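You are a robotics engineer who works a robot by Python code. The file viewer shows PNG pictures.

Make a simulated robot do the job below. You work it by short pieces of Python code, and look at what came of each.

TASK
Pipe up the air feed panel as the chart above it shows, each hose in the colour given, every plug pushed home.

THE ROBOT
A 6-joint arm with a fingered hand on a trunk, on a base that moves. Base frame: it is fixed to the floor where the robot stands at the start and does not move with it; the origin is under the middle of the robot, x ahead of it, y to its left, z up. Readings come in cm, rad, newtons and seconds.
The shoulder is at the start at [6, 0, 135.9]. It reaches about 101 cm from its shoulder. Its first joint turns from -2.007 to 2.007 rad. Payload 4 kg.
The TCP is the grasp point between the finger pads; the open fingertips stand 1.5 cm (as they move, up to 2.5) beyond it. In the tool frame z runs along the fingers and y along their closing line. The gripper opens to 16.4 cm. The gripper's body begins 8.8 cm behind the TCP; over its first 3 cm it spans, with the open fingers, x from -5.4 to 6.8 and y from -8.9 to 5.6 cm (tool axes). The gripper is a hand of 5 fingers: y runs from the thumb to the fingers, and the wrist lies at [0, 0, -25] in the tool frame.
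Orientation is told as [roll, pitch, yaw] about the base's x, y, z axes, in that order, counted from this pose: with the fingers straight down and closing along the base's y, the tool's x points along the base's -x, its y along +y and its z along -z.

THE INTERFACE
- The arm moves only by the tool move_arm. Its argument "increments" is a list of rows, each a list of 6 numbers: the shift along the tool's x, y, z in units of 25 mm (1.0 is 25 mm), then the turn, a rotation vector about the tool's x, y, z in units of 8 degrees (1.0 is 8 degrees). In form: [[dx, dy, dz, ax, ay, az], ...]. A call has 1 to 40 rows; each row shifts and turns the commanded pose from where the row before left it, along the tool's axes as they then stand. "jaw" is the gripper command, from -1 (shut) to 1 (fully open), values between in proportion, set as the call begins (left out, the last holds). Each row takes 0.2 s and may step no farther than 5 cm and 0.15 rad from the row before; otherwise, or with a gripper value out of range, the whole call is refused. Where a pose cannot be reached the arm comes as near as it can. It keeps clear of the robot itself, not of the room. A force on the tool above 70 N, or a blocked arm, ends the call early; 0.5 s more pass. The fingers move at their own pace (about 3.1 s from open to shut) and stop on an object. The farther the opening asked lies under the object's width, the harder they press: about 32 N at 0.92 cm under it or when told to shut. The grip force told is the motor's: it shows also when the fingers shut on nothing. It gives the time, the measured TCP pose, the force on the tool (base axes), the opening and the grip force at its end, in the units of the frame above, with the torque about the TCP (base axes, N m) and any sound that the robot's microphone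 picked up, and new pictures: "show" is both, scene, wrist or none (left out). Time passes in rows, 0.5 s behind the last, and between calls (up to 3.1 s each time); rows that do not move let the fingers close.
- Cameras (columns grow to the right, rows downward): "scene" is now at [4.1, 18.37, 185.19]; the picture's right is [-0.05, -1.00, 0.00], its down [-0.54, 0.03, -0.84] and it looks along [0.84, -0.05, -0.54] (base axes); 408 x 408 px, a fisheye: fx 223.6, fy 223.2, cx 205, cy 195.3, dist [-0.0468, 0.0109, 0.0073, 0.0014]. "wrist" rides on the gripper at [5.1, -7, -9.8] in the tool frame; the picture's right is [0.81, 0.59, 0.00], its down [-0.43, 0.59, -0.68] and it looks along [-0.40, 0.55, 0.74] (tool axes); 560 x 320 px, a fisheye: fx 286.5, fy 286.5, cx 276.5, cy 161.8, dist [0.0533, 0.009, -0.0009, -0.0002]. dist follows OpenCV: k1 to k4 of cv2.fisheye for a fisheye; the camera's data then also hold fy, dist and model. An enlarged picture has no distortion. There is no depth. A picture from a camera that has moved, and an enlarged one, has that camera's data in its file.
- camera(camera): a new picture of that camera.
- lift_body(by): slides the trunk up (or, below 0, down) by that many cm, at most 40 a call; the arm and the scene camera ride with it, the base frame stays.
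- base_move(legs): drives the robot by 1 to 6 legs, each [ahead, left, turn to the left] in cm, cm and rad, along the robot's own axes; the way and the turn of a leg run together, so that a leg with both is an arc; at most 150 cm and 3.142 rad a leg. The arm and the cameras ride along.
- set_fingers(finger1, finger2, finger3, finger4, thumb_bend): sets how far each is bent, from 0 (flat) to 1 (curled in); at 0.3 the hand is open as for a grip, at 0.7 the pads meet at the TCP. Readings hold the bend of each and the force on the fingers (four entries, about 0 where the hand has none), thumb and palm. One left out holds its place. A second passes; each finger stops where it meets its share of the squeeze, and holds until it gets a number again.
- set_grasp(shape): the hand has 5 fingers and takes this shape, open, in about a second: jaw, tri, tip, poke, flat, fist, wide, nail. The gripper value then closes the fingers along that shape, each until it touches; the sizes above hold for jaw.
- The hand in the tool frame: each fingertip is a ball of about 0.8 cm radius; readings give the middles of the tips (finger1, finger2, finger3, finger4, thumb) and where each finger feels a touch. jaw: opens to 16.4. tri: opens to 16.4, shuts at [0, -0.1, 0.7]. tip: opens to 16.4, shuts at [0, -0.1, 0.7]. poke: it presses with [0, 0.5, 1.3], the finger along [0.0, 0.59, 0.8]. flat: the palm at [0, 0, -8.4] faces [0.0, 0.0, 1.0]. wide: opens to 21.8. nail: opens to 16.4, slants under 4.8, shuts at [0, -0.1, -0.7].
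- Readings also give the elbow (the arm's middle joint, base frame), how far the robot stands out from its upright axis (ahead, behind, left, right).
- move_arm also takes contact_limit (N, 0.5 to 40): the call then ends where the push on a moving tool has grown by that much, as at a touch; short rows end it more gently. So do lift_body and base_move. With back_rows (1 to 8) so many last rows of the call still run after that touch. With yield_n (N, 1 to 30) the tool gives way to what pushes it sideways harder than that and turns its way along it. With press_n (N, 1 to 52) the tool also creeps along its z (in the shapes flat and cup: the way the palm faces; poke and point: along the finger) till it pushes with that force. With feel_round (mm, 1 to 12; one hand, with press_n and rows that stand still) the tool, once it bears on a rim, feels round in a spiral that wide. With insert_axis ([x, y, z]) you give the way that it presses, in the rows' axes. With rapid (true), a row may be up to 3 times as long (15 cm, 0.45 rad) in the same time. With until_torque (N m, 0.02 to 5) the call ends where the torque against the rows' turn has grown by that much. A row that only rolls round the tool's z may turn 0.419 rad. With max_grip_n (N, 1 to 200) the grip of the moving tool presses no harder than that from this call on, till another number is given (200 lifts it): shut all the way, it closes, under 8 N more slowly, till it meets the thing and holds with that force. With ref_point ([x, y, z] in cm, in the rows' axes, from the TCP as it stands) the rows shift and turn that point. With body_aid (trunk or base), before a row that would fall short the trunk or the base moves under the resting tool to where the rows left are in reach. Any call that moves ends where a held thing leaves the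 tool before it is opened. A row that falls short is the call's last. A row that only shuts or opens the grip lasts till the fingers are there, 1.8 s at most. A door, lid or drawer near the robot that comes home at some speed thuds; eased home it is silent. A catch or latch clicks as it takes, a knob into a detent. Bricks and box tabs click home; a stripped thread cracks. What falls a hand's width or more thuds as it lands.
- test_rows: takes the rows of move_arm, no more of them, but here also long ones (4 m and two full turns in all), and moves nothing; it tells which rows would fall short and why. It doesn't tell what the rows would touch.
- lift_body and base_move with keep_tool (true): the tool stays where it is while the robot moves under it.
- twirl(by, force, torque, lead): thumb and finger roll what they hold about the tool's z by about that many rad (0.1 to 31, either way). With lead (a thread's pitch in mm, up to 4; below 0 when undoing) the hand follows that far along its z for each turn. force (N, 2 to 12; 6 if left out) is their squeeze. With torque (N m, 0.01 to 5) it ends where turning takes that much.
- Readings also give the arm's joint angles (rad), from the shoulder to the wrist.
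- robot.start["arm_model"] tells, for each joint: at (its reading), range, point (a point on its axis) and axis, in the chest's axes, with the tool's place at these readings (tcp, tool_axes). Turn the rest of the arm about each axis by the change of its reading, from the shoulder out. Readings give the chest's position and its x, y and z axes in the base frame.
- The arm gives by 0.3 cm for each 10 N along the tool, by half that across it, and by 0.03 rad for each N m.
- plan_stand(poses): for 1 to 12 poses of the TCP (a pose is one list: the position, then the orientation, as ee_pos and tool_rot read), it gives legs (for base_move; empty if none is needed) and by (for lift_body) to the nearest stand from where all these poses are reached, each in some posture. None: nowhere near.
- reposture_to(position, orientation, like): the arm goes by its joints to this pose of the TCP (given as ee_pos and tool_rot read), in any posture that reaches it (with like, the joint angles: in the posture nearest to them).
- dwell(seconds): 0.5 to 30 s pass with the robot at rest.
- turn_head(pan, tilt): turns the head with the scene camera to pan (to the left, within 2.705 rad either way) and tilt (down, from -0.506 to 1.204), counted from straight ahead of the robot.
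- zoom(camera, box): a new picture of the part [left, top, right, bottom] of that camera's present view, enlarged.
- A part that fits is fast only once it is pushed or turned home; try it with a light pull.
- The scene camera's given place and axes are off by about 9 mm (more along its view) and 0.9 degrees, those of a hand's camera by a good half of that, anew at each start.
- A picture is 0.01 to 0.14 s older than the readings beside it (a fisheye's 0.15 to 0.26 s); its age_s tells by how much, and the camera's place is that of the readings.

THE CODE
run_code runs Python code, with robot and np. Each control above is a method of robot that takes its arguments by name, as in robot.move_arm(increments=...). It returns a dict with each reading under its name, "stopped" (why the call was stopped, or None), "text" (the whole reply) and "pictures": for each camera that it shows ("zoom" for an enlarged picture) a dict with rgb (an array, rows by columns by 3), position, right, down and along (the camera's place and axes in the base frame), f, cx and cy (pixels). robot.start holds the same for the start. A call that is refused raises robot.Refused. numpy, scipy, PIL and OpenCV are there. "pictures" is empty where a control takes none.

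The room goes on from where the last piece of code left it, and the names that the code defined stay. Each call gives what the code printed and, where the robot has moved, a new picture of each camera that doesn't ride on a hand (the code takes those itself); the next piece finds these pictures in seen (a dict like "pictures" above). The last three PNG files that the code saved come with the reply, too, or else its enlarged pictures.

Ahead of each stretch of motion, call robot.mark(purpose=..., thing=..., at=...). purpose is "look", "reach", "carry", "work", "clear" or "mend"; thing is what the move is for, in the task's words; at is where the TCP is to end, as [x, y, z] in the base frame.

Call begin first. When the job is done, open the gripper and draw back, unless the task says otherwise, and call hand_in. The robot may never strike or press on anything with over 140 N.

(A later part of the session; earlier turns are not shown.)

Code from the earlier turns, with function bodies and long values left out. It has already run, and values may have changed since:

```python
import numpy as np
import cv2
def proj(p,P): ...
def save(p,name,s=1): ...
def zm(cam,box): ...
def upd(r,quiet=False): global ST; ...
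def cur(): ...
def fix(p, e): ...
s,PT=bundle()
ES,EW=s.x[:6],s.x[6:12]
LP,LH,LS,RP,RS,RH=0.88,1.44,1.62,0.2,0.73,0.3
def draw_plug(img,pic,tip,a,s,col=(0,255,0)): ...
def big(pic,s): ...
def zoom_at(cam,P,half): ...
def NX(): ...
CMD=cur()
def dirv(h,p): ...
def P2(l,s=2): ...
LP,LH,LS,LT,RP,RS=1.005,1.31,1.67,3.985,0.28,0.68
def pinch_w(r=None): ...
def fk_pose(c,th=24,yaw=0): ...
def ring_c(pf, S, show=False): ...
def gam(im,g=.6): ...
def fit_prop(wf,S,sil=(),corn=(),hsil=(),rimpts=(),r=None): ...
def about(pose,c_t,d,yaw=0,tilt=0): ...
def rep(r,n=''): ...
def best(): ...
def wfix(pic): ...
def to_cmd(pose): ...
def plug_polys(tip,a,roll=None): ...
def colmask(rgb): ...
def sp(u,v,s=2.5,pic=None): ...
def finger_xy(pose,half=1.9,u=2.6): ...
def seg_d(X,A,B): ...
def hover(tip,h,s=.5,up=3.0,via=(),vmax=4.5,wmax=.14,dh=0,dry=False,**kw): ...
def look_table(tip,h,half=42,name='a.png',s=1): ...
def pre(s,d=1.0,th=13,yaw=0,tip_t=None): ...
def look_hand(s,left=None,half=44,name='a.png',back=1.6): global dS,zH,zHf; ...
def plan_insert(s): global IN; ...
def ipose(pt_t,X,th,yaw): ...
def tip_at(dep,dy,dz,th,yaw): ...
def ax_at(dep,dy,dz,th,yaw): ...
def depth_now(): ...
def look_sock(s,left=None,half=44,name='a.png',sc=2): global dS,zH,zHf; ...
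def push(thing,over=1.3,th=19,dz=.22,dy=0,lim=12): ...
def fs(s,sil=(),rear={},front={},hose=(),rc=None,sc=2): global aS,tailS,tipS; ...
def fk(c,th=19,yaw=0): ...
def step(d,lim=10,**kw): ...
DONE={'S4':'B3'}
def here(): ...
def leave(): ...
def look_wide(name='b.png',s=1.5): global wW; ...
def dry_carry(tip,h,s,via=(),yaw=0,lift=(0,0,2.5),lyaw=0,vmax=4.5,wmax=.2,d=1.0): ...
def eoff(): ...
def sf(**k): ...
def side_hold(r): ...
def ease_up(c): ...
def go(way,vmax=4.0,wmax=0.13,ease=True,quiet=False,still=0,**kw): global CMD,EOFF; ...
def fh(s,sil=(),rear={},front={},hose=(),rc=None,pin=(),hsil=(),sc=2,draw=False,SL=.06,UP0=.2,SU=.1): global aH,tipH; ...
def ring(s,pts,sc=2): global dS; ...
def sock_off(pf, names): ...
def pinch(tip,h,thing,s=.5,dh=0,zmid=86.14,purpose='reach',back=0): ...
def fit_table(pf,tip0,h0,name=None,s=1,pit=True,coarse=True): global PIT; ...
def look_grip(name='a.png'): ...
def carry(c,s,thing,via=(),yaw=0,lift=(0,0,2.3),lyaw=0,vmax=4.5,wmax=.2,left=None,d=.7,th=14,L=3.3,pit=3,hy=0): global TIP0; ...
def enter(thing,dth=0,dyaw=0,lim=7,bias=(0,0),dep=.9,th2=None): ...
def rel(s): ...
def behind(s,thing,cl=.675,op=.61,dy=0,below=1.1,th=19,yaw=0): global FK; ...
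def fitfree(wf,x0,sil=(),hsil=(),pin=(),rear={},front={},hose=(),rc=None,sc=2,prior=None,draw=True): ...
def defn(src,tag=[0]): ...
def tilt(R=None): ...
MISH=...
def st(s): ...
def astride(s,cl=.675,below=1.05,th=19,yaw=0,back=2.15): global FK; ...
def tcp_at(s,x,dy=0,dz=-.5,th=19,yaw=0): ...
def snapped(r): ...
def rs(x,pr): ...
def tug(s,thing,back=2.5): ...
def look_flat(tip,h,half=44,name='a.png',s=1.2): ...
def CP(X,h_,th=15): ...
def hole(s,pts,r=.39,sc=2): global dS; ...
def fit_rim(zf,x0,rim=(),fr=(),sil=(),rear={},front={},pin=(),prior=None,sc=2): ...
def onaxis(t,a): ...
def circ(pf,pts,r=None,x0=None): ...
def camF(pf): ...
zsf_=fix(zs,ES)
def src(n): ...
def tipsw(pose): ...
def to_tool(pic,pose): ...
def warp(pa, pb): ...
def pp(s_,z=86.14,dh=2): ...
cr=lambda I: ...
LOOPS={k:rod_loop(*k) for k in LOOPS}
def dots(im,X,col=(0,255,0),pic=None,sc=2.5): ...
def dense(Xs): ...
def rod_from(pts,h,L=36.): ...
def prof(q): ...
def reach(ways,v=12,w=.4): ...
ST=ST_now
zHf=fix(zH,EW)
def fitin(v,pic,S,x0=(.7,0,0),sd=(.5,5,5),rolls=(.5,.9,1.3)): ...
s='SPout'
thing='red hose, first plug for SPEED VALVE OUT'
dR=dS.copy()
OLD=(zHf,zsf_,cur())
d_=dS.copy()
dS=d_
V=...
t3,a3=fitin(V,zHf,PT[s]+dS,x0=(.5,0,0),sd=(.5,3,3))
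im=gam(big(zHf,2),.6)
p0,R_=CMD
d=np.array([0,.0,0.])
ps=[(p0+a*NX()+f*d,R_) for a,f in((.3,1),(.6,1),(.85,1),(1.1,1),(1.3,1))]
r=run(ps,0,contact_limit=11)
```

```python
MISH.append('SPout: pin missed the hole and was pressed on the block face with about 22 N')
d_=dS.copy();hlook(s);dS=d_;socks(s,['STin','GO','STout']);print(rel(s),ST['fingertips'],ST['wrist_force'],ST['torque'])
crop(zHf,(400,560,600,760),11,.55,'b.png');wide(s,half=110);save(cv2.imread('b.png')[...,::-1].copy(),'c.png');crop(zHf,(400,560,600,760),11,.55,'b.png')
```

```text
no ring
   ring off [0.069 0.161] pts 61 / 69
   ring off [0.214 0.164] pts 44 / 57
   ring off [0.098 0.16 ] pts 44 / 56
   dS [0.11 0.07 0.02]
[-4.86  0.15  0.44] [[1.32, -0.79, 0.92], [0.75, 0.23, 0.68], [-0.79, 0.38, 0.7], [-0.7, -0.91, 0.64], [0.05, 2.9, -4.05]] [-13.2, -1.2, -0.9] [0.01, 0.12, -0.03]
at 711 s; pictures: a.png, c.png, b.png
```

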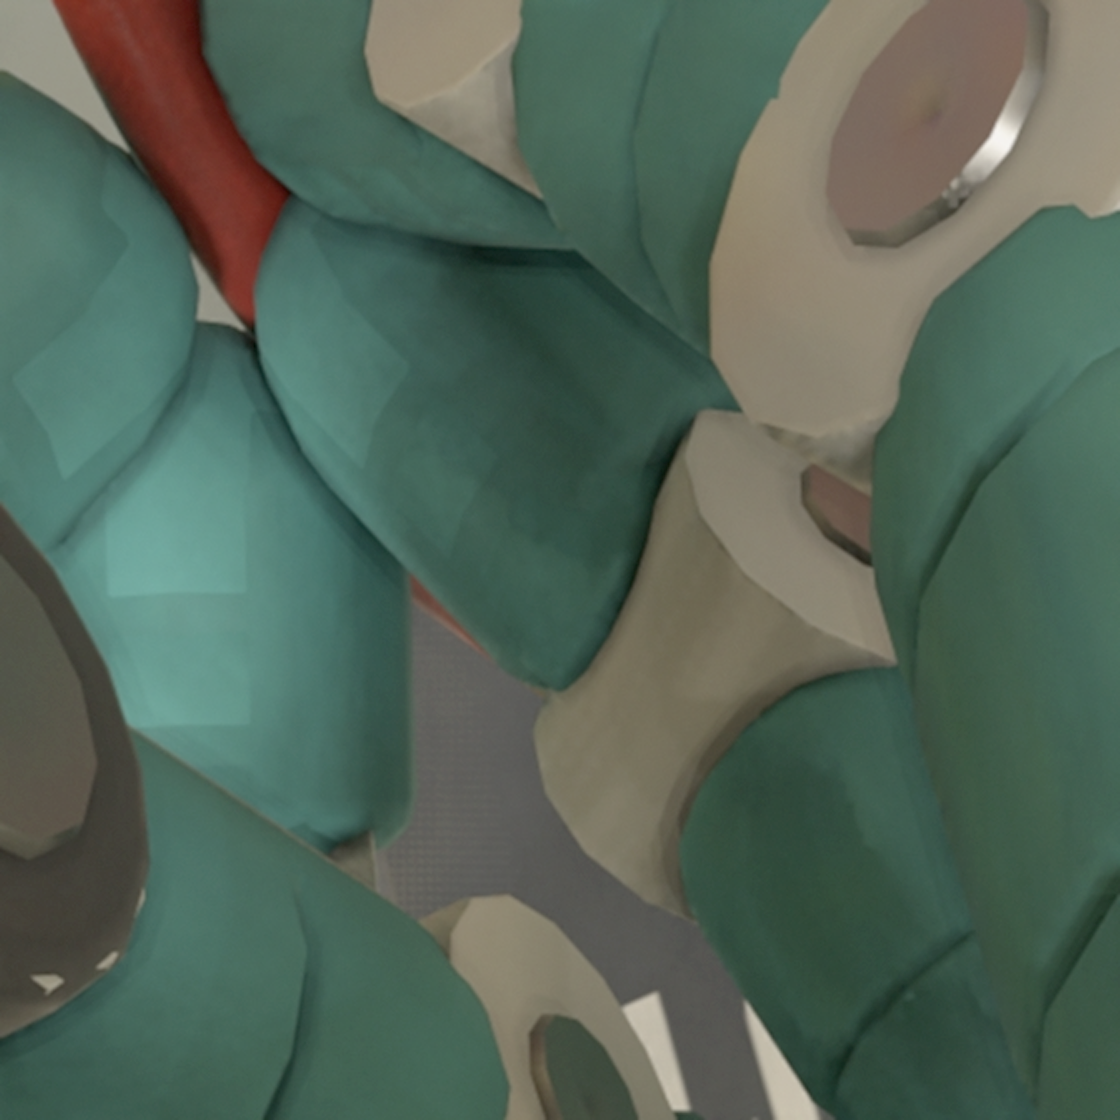

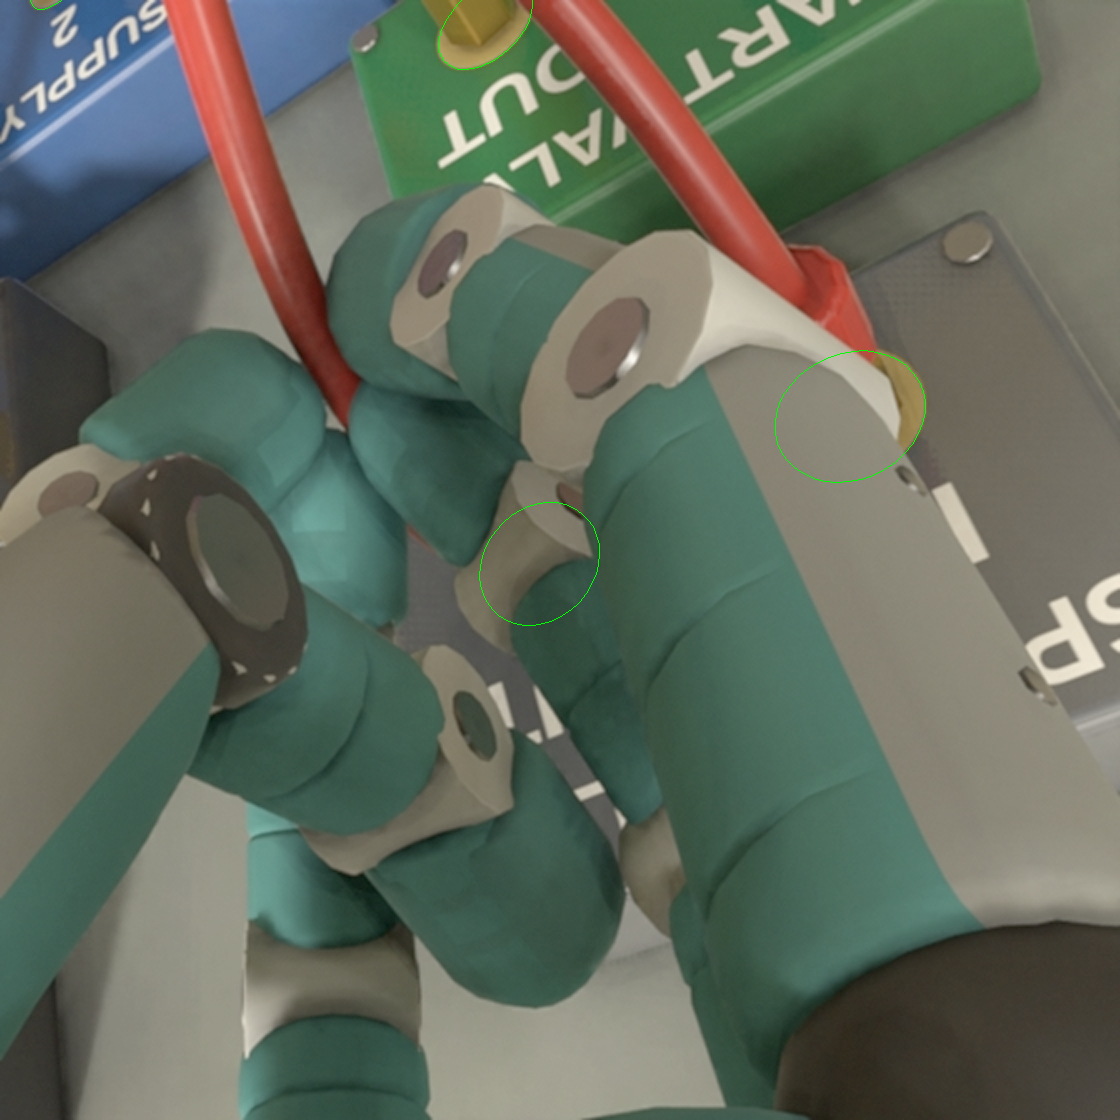

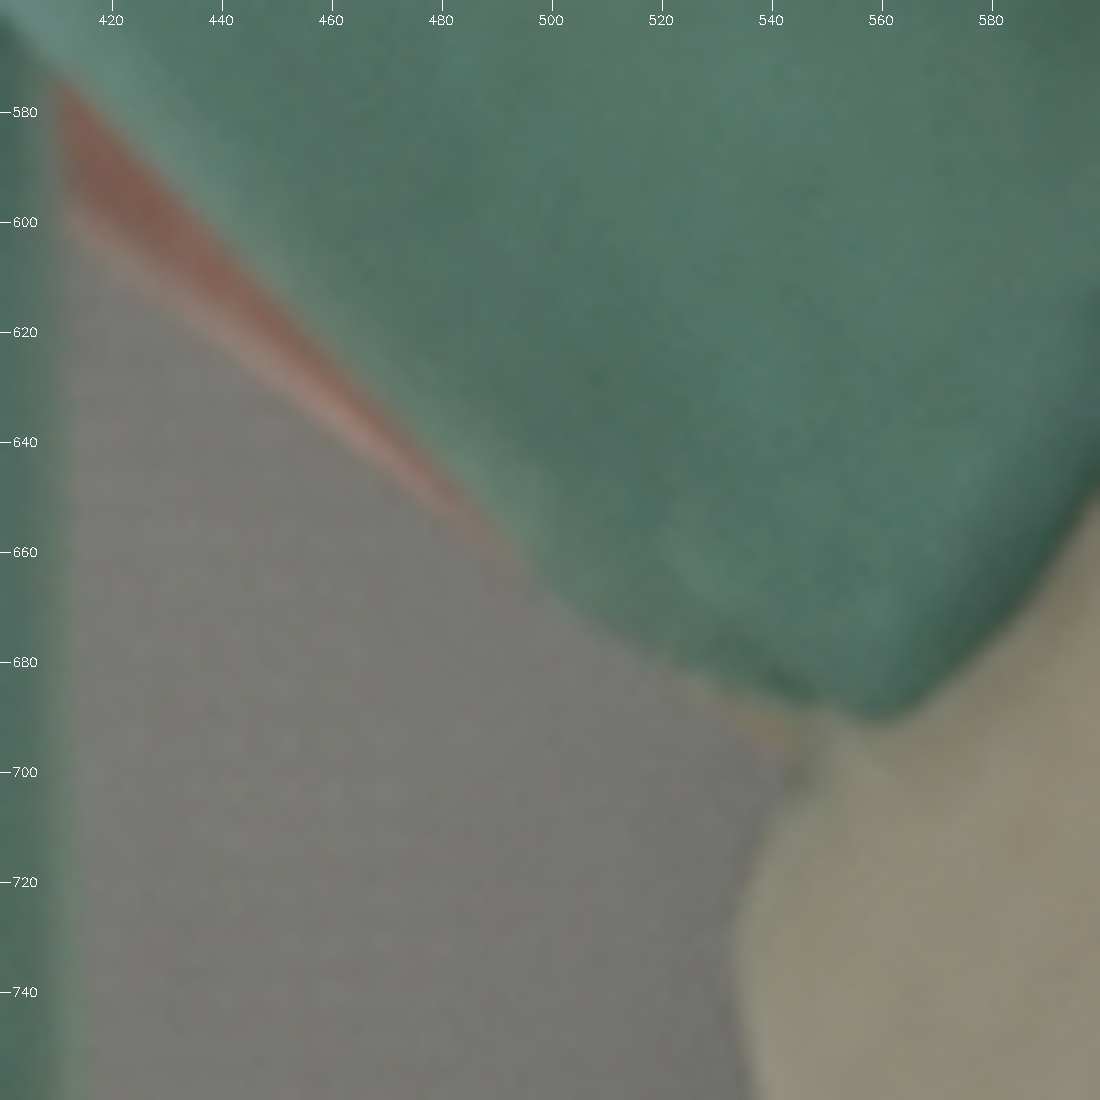

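```python
r=robot.camera(camera='wrist');print([k for k in r.keys()])
Fs=[];Ts=[]
for i in range(3):
    r=robot.dwell(seconds=.5);Fs.append(r['wrist_force']);Ts.append(r['torque']);print(r['wrist_force'],r['torque'],r['fingertips'][1:3])
print(r['text'][:900])
```

```text
['stopped', 'text', 'taken', 'pictures']
[-12.2, -0.1, -1.1] [-0.01, 0.1, 0.0] [[0.75, 0.23, 0.68], [-0.92, 0.44, 0.57]]
[-12.5, 0.5, -1.9] [-0.03, 0.11, -0.04] [[0.75, 0.23, 0.68], [-0.92, 0.44, 0.57]]
[-12.2, 0.5, -1.4] [-0.01, 0.12, -0.01] [[0.75, 0.23, 0.68], [-0.92, 0.44, 0.57]]
clock: 712.6
ee_pos: [81.42, 23.33, 115.64]
tool_rot: [0.352, -0.006, -1.567]
wrist_force: [-12.2, 0.5, -1.4]
mean force: [-12.33, 0.42, -1.05]
torque: [-0.01, 0.12, -0.01]
grip_width: 4.79
gripper_force: 0.1
shape: fingers
bend: [0.65, 0.7, 0.7, 0.69, 1.0]
finger forces: [0.0, 0.1, 0.0, 0.0, 0.0, 0.0]
fingertips: [[1.32, -0.79, 0.92], [0.75, 0.23, 0.68], [-0.92, 0.44, 0.57], [-0.7, -0.91, 0.64], [0.05, 2.9, -4.05]]
joint angles: [-0.414, 0.445, 0.0, 1.567, -0.199, 0.819, 0.527]
elbow: [37.88, 7.51, 153.17]
trunk travel left (down, up): [-75.7, 23.3]
robot x, y, heading: [14.46, 0.01, 0.008]
stands out: [69.9, 33.2, 30.8, 30.8]
chest position: [14.8, 0.34, 122.82]
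chest axes: [[1.0, 0.0046, 0.0001], [-0.0046, 1.0, -0.0017], [-0.0001, 0.0017, 1.0]]
head pan, tilt: [-0.052, 0.572]
at 713 s; pictures: scene
```

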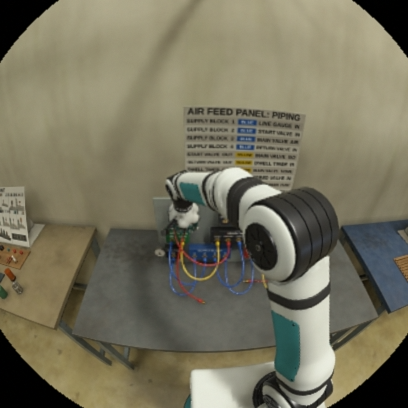

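```python
upd(r,True);p0,R_=CMD
ps=[(p0-a*NX()+[0,0,-.1*a],R_) for a in(.3,.65,1.0,1.25)]
robot.mark(purpose='mend',thing=thing,at=[float(x) for x in ps[-1][0]])
r=run(ps,2);st(s);d_=dS.copy();hlook(s);dS=d_;socks(s,['STin','GO','STout']);print(rel(s),ST['fingertips'])
crop(zHf,(380,540,620,780),9,.55,'b.png')
```

```text
t 714.1 6 | stop:  | pos [80.616, 23.261, 115.68] err [0.56 0.06 0.11] F [-1.1, 0.7, 0.6] ff [0.0, 0.0, 0.0, 0.0, 0.1] j6 0.796 []
   tips [[0.55, 0.54, 0.94], [-0.89, 0.87, 0.71]] touch [0, 0] bend [0.68, 0.67] rel [-5.13  0.09  0.45] tcp -5.97 th 20.7
   no ring
   ring off [0.002 0.117] pts 61 / 72
   ring off [0.142 0.114] pts 47 / 59
   ring off [0.035 0.126] pts 41 / 53
   dS [ 0.1   0.01 -0.01]
[-5.12  0.15  0.48] [[1.22, -0.6, 0.94], [0.55, 0.54, 0.94], [-0.89, 0.87, 0.71], [-0.94, -0.52, 0.7], [0.05, 2.9, -4.05]]
at 714 s; pictures: scene, a.png, b.png
```

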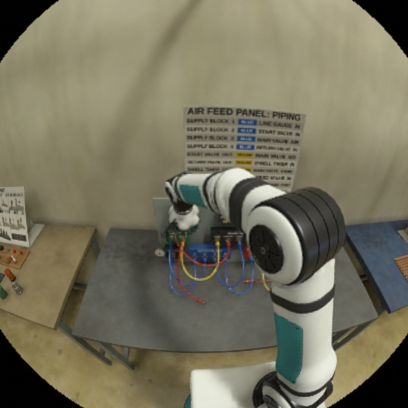

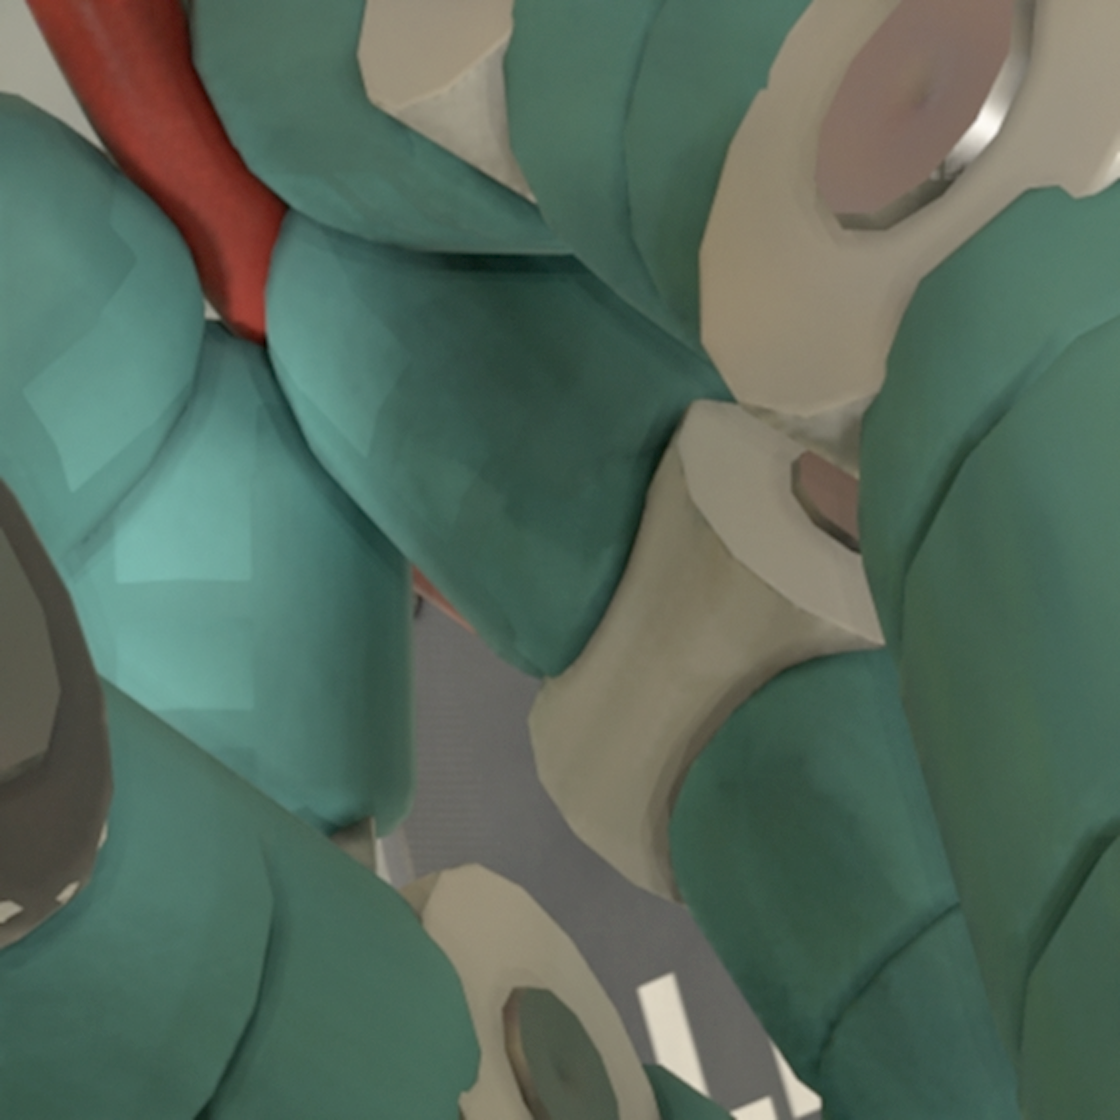

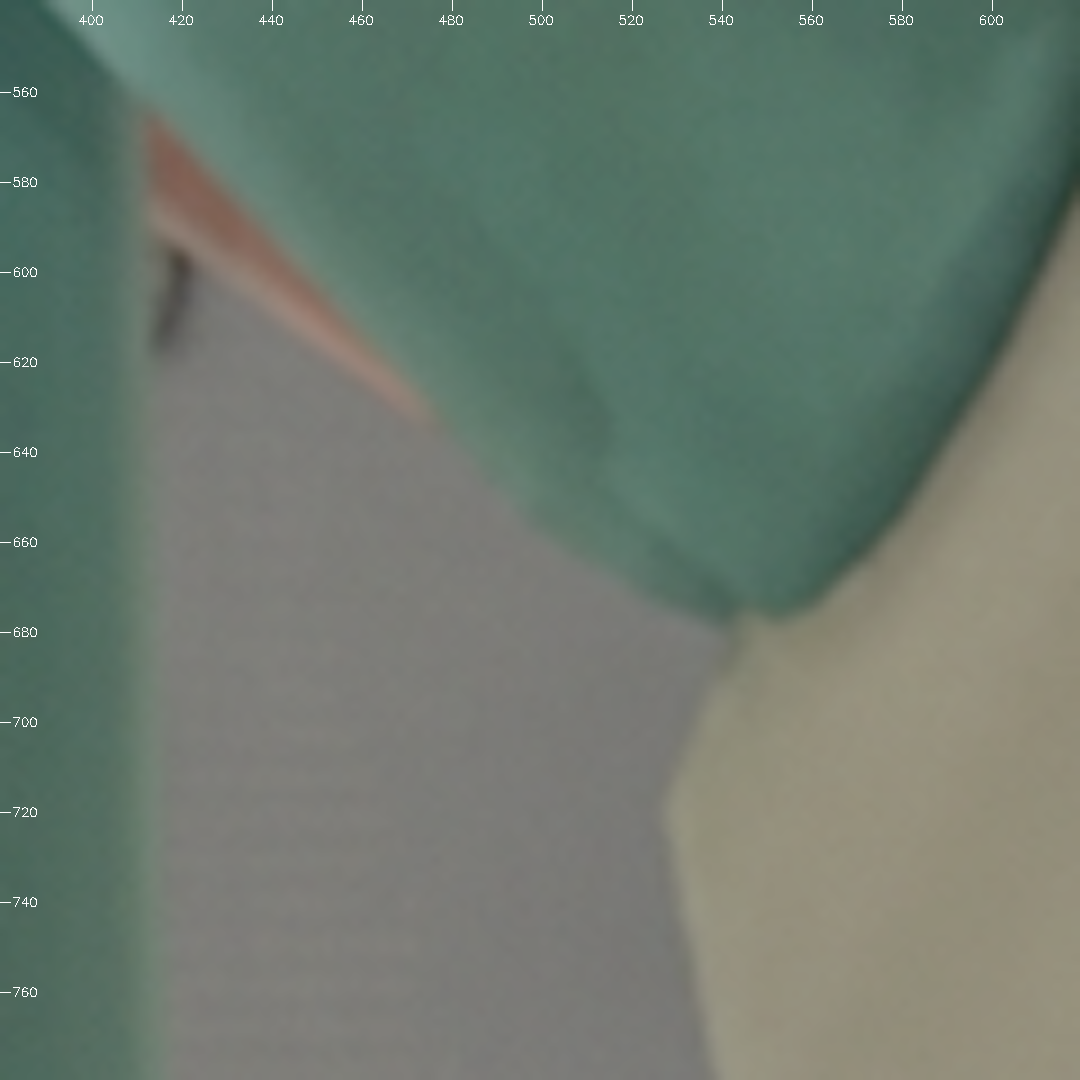

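```python
def rayof(pic,uv):
    u,v=uv;d=pic['along']+(u-pic['cx'])/pic['f']*pic['right']+(v-pic['cy'])/pic['f']*pic['down'];return d/np.linalg.norm(d)
def silplane(pic,a,b,S):
    r1,r2=[rayof(pic,P2(q,2)) for q in(a,b)];n=np.cross(r1,r2);n/=np.linalg.norm(n)
    if n[1]>0:n=-n
    o=[-(S-d*NX()-pic['position'])@n for d in(4,3,2,0)]
    print('n',np.round(n,3),'axis-to-plane at 4,3,2,0 cm',np.round(o,2))
silplane(zHf,(414,590),(474,634),PT[s]+dS)
silplane(OLD[0],(433,629),(515,691),PT[s]+dR)
print(RS,RP,RH,LP,LH,LS)
```

```text
n [-0.037 -0.835  0.549] axis-to-plane at 4,3,2,0 cm [0.73 0.75 0.77 0.8 ]
n [-0.019 -0.84   0.543] axis-to-plane at 4,3,2,0 cm [0.63 0.63 0.63 0.62]
0.68 0.28 0.3 1.005 1.31 1.67
at 714 s; pictures: none, as the robot has not moved
```

```python
p0,R_=CMD;d=np.array([0,-.13,-.32])
ps=[(p0+a*NX()+f*d,R_) for a,f in((-.1,.6),(-.1,1),(.2,1),(.5,1),(.8,1),(1.1,1),(1.35,1))]
robot.mark(purpose='mend',thing=thing,at=[float(x) for x in ps[-1][0]])
r=run(ps,1,contact_limit=5);st(s);d_=dS.copy();hlook(s);dS=d_;socks(s,['STin','GO','STout']);print(rel(s),ST['fingertips'],ST['wrist_force'],ST['torque'])
crop(zHf,(380,540,620,780),9,.55,'b.png')
```

```text
t 715.7 8 | stop: stopped in row 6: the force on the tool changed by as much as was aske | pos [80.891, 23.157, 115.2] err [0. 0. 0.] F [-0.3, 0.6, -0.6] ff [0.0, 0.0, 0.0, 0.0, 0.0] j6 0.789 []
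   tips [[0.55, 0.54, 0.94], [-0.89, 0.87, 0.71]] touch [0, 0] bend [0.68, 0.67] rel [-4.85  0.05 -0.  ] tcp -5.70 th 20.7
   no ring
   ring off [-0.069  0.057] pts 63 / 72
   ring off [0.084 0.13 ] pts 48 / 57
   ring off [-0.042  0.065] pts 42 / 50
   dS [ 0.11 -0.06 -0.05]
[-4.85  0.12  0.04] [[1.18, -0.44, 0.79], [0.55, 0.54, 0.94], [-0.89, 0.87, 0.71], [-0.83, -0.51, 0.75], [0.05, 2.9, -4.05]] [-0.3, 0.6, -0.6] [0.01, -0.01, 0.01]
at 716 s; pictures: scene, a.png, b.png
```

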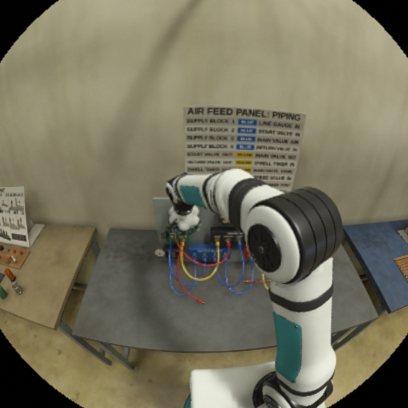

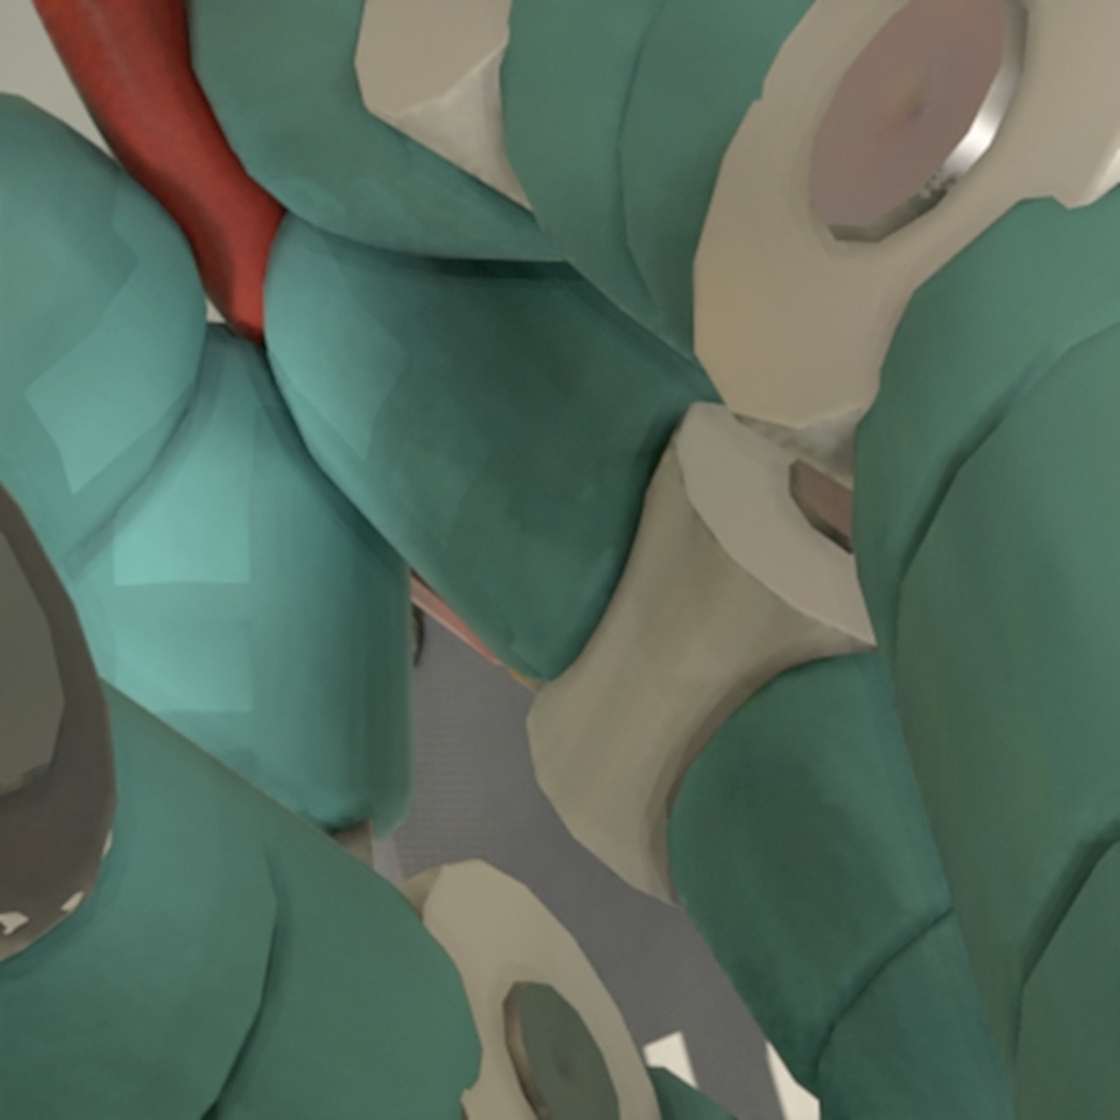

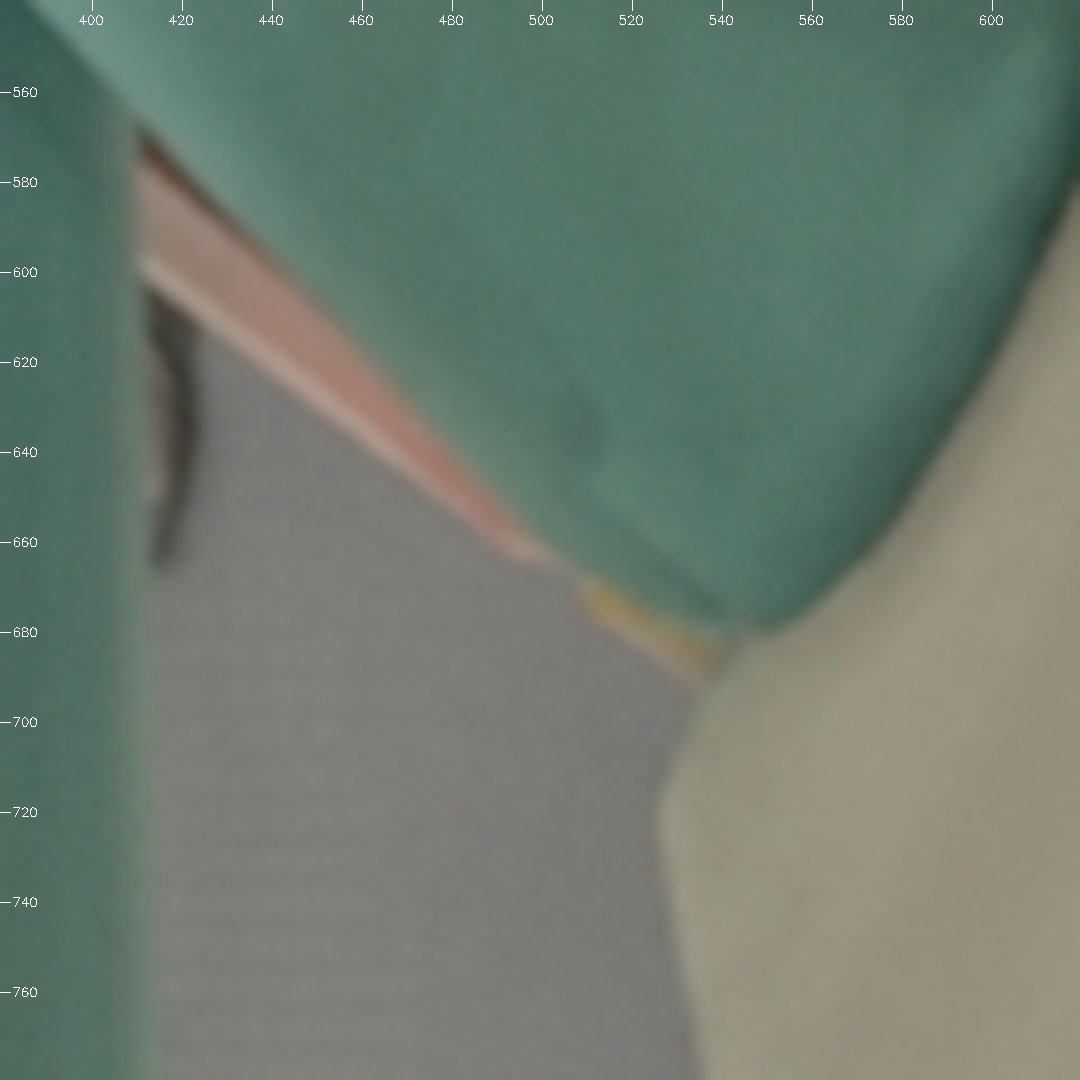

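```python
V=dict(sil=[(414,603),(450,631),(490,662)],fr=[(494,665),(502,666)],hsil=[(516,681),(534,692)],rear={1:(508,674)},hose=[(110,10),(165,120),(220,220),(245,290)])
def hyp(V,H,UP=(.5,.08),LAT=(0,.08)):
    p,R=cur();hd=hhead();th=tilt();mid=pinch_w();S=PT[s]+dS
    def pr_(t,a):
        e=t-S;o=[((np.degrees(np.arctan2(a[1],a[0]))-hd+180)%360-180+4)/5,(np.degrees(np.arcsin(a[2]))-th+18)/6]
        return o+([e[1]/.05,e[2]/.05] if H==1 else [e@NX()/.05] if H==2 else [])
    t,a,_=fit3([dict(V,pic=zHf)],np.r_[mid+5*dirv(hd,th-18)-[0,0,.3],hd,th-18],UP=UP,LAT=LAT,prior=pr_,draw=False);print('  H',H,np.round(t-S,2));return t,a
for H in(0,1,2): hyp(V,H)
silplane(zHf,(414,603),(490,662),PT[s]+dS)
```

```text
tip [ 87.12  22.57 114.28] head -2.9 (in hand -4.6) pitch 0.5 L 5.29 lat 0.02 up 0.47 rms 0.61 sd [0.41 0.3  0.46 2.88 5.25] k [ 0.041 -0.17  -0.001 -0.     0.023  0.     0.   ] shift [0. 0. 0. 0.]
  H 0 [ 0.43 -0.3  -0.36]
tip [ 86.89  22.85 114.65] head 0.0 (in hand -1.7) pitch 4.5 L 5.03 lat 0.01 up 0.45 rms 0.64 sd [0.32 0.05 0.05 0.76 1.08] k [ 0.043 -0.208 -0.001 -0.     0.024  0.     0.   ] shift [0. 0. 0. 0.]
  H 1 [ 0.2  -0.02  0.01]
tip [ 86.7   22.88 114.77] head 0.3 (in hand -1.4) pitch 6.1 L 4.84 lat 0.00 up 0.45 rms 0.66 sd [0.05 0.07 0.11 1.25 2.2 ] k [ 0.042 -0.202 -0.002 -0.     0.022  0.     0.   ] shift [0. 0. 0. 0.]
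  H 2 [0.01 0.01 0.13]
n [-0.055 -0.844  0.533] axis-to-plane at 4,3,2,0 cm [0.54 0.58 0.61 0.68]
at 716 s; pictures: none, as the robot has not moved
```

```python
def fline(s,n=3):
    Fs=[];Ts=[]
    rr=[ST]
    F=np.array(ST.get('mean force',ST['wrist_force']) or ST['wrist_force'],float)-[0,0,-.4];T=np.array(ST['torque'])*100;e=cur()[0]-PT[s]-dS
    for x in(-4.5,0):
        rx=x-e[0];print('   line at %.1f: y %.2f z %.2f'%(x,e[1]+(rx*F[1]-T[2])/F[0],e[2]+(T[1]+rx*F[2])/F[0]),end='')
    print('  F',F,'T',T)
p0,R_=CMD;d=np.array([0,-.02,.1])
ps=[(p0+a*NX()+f*d,R_) for a,f in((.3,.6),(.6,1),(.9,1),(1.2,1),(1.5,1),(1.7,1))]
robot.mark(purpose='work',thing=thing,at=[float(x) for x in ps[-1][0]])
r=run(ps,3,contact_limit=20);st(s);print(snapped(r));fline(s)
```

```text
t 717.7 9 | stop:  | pos [82.129, 23.027, 115.42] err [-0.46 -0.07  0.12] F [-11.4, 0.5, -0.5] ff [0.0, 0.1, 0.1, 0.0, 0.0] j6 0.815 ['heard: snap']
   tips [[0.53, 0.21, 0.83], [-0.94, 0.51, 0.65]] touch [0, 0] bend [0.7, 0.69] rel [-3.97 -0.05  0.21] tcp -4.46 th 20.3
True
   line at -4.5: y 0.07 z -0.24   line at 0.0: y -0.10 z -0.37  F [-11.75   0.44   0.34] T [ 1. 12. -1.]
at 718 s; pictures: scene
```

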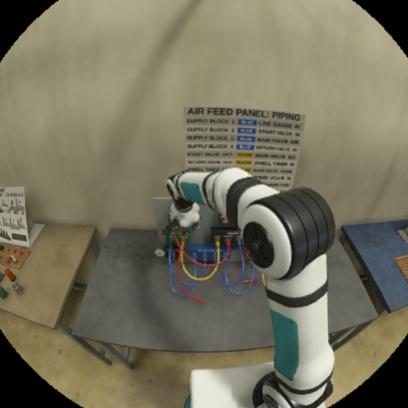

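```python
MISH[-1]='SPout: pin caught at the mouth, pressed with about 22 N, backed off and pushed home on a lower line'
Fx=hout(s,thing,to=-5.95,side=.6);DONE[s]=dict(snap=True,pull=Fx);print(Fx)
zs=zm('scene',(165,260,225,320));zsf=fix(zs,ES);save(gam(big(zs,2.5),.8),'b.png')
```

```text
t 718.7 3 | stop:  | pos [80.944, 23.098, 115.287] err [ 0.31 -0.05 -0.01] F [5.5, 0.7, -0.1] ff [0.0, 0.0, 0.0, 0.0, 0.0] j6 0.78 []
   tips [[0.59, 0.87, 0.98], [-0.87, 1.16, 0.91]] touch [0, 0] bend [0.67, 0.66] rel [-4.46  0.09  0.13] tcp -5.64 th 20.9
t 719.9 fingers | stop:  | pos [80.657, 23.103, 115.215] err [ 0.02 -0.04 -0.08] F [-0.4, 0.1, -0.3] ff [0.1, 0.0, 0.0, 0.0, 0.0] j6 0.785 []
   ring off [0.023 0.062] pts 38 / 45
5.5
at 720 s; pictures: scene, a.png, b.png
```

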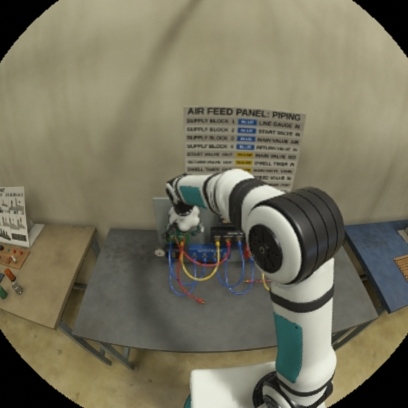

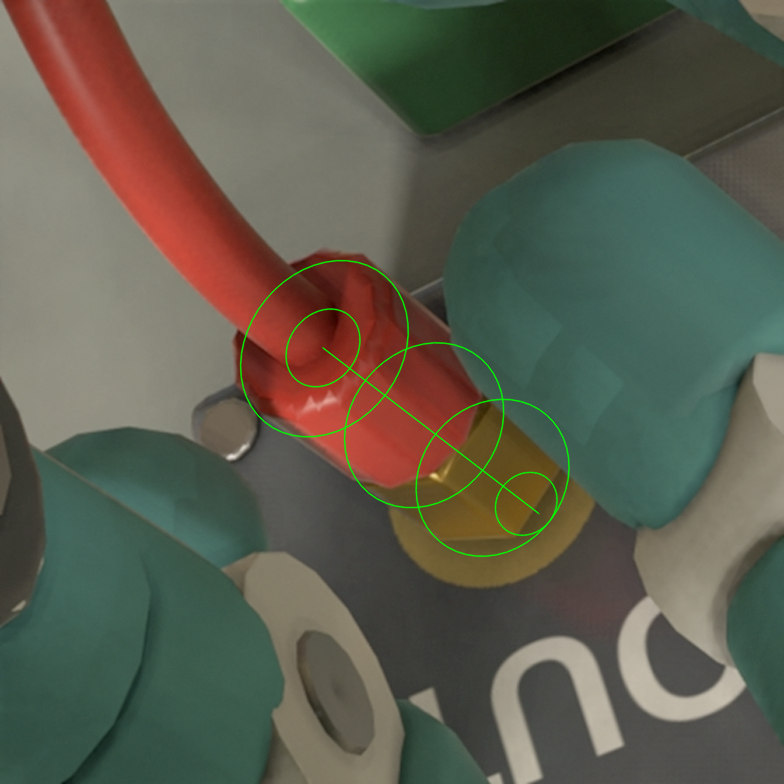

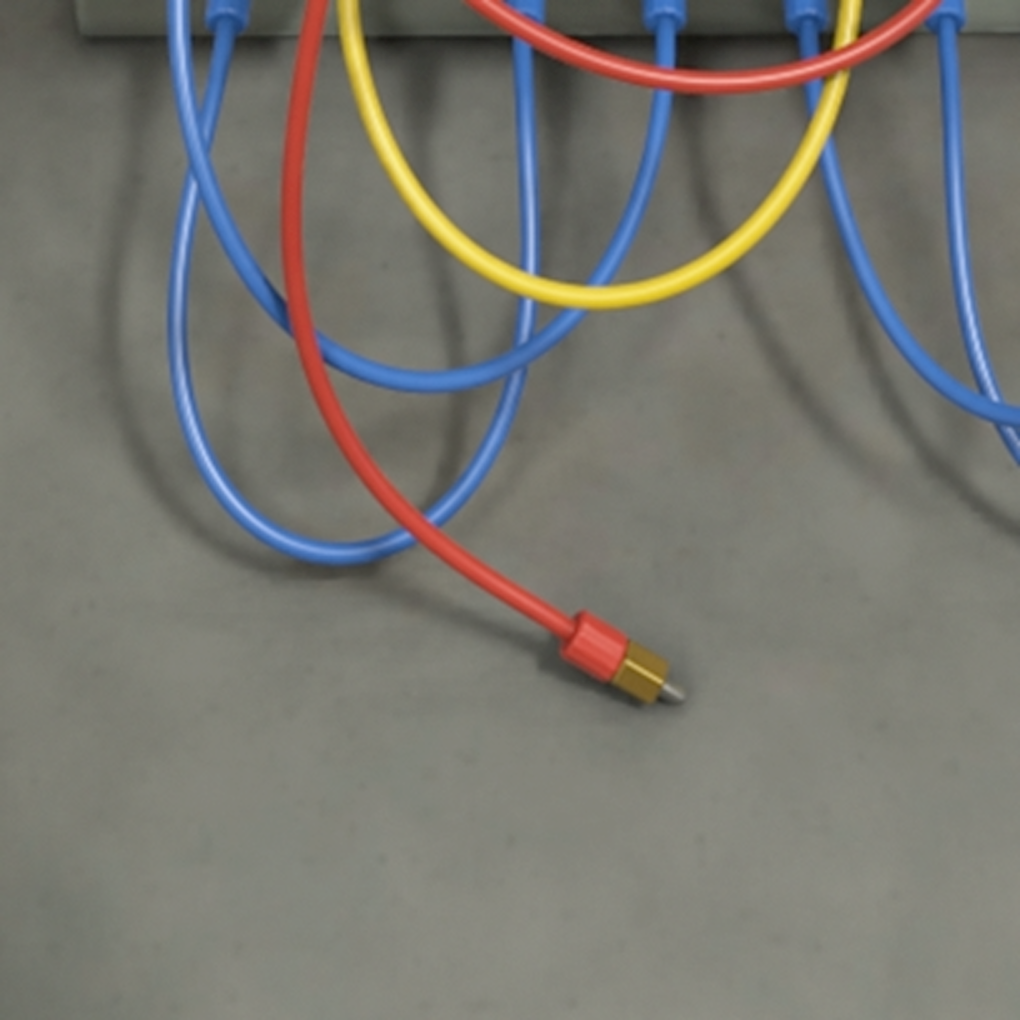

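```python
s='PUSH';thing='red hose, second plug for FEED CYLINDER PUSH'
c0=sp(640,670);zs2=zoom_at('scene',c0,6);zsf2=fix(zs2,ES);crop(zsf2,(0,0,816,816),2.5,.8,'a.png');print(c0,zs2['rgb'].shape)
w=robot.camera(camera='wrist')['pictures']['wrist'];save(gam(big(w,2),.7),'b.png')
```

```text
[66.594 16.947 85.754] (408, 408, 3)
at 720 s; pictures: a.png, b.png
```

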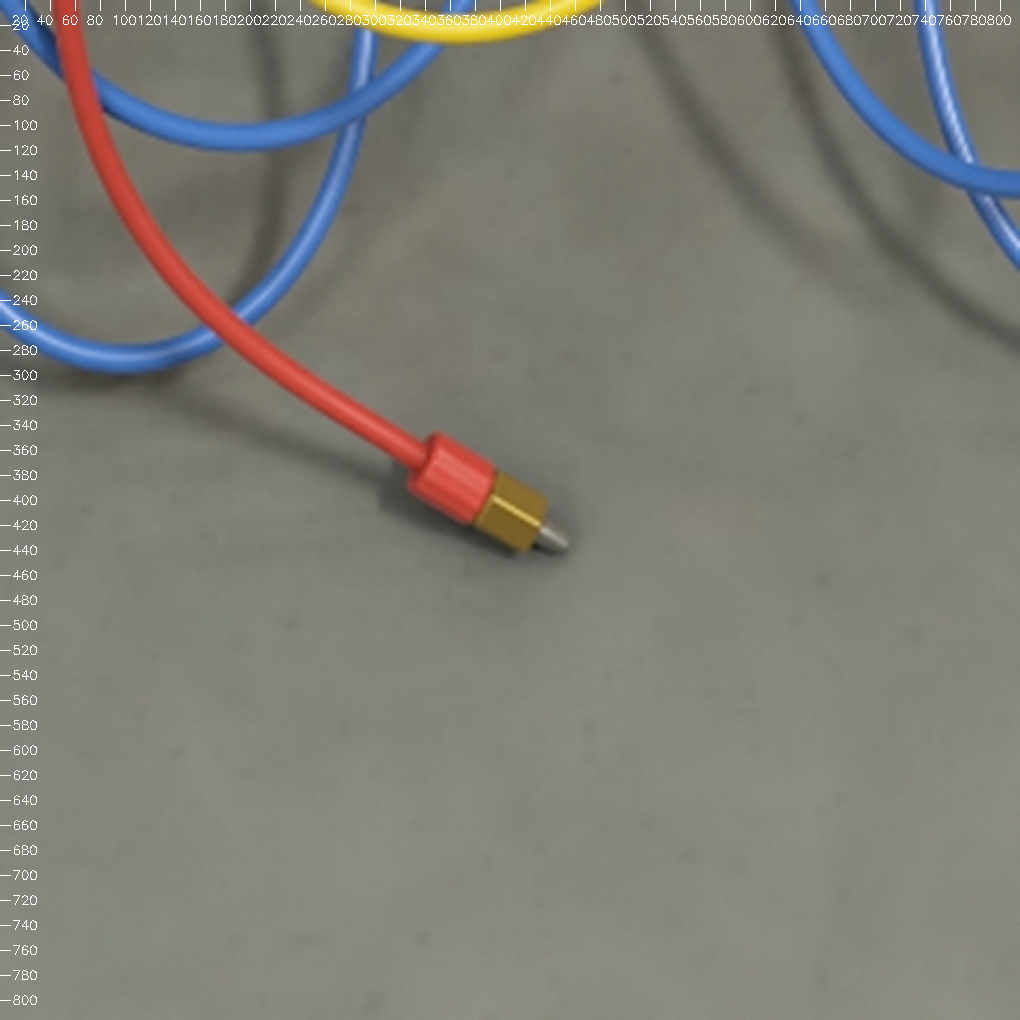

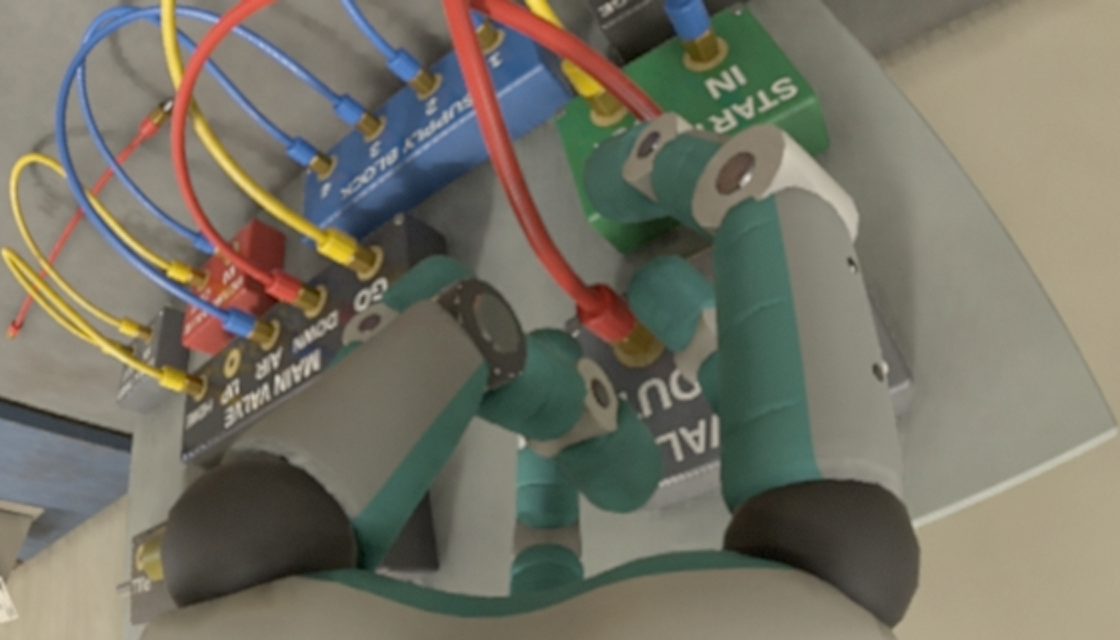

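```python
crop(zsf2,(300,320,480,470),11,.8,'a.png')
zs3=zm('scene',(160,205,260,305));zsf3=fix(zs3,ES);im=gam(big(zs3,2.6),.8)
for k,X in LOOPS.items(): cv2.polylines(im,[np.round((proj(zsf3,dense([X]))+.5)*2.6).astype(np.int32)],False,(0,255,0),1)
save(im,'b.png')
```

```text
at 720 s; pictures: a.png, b.png
```

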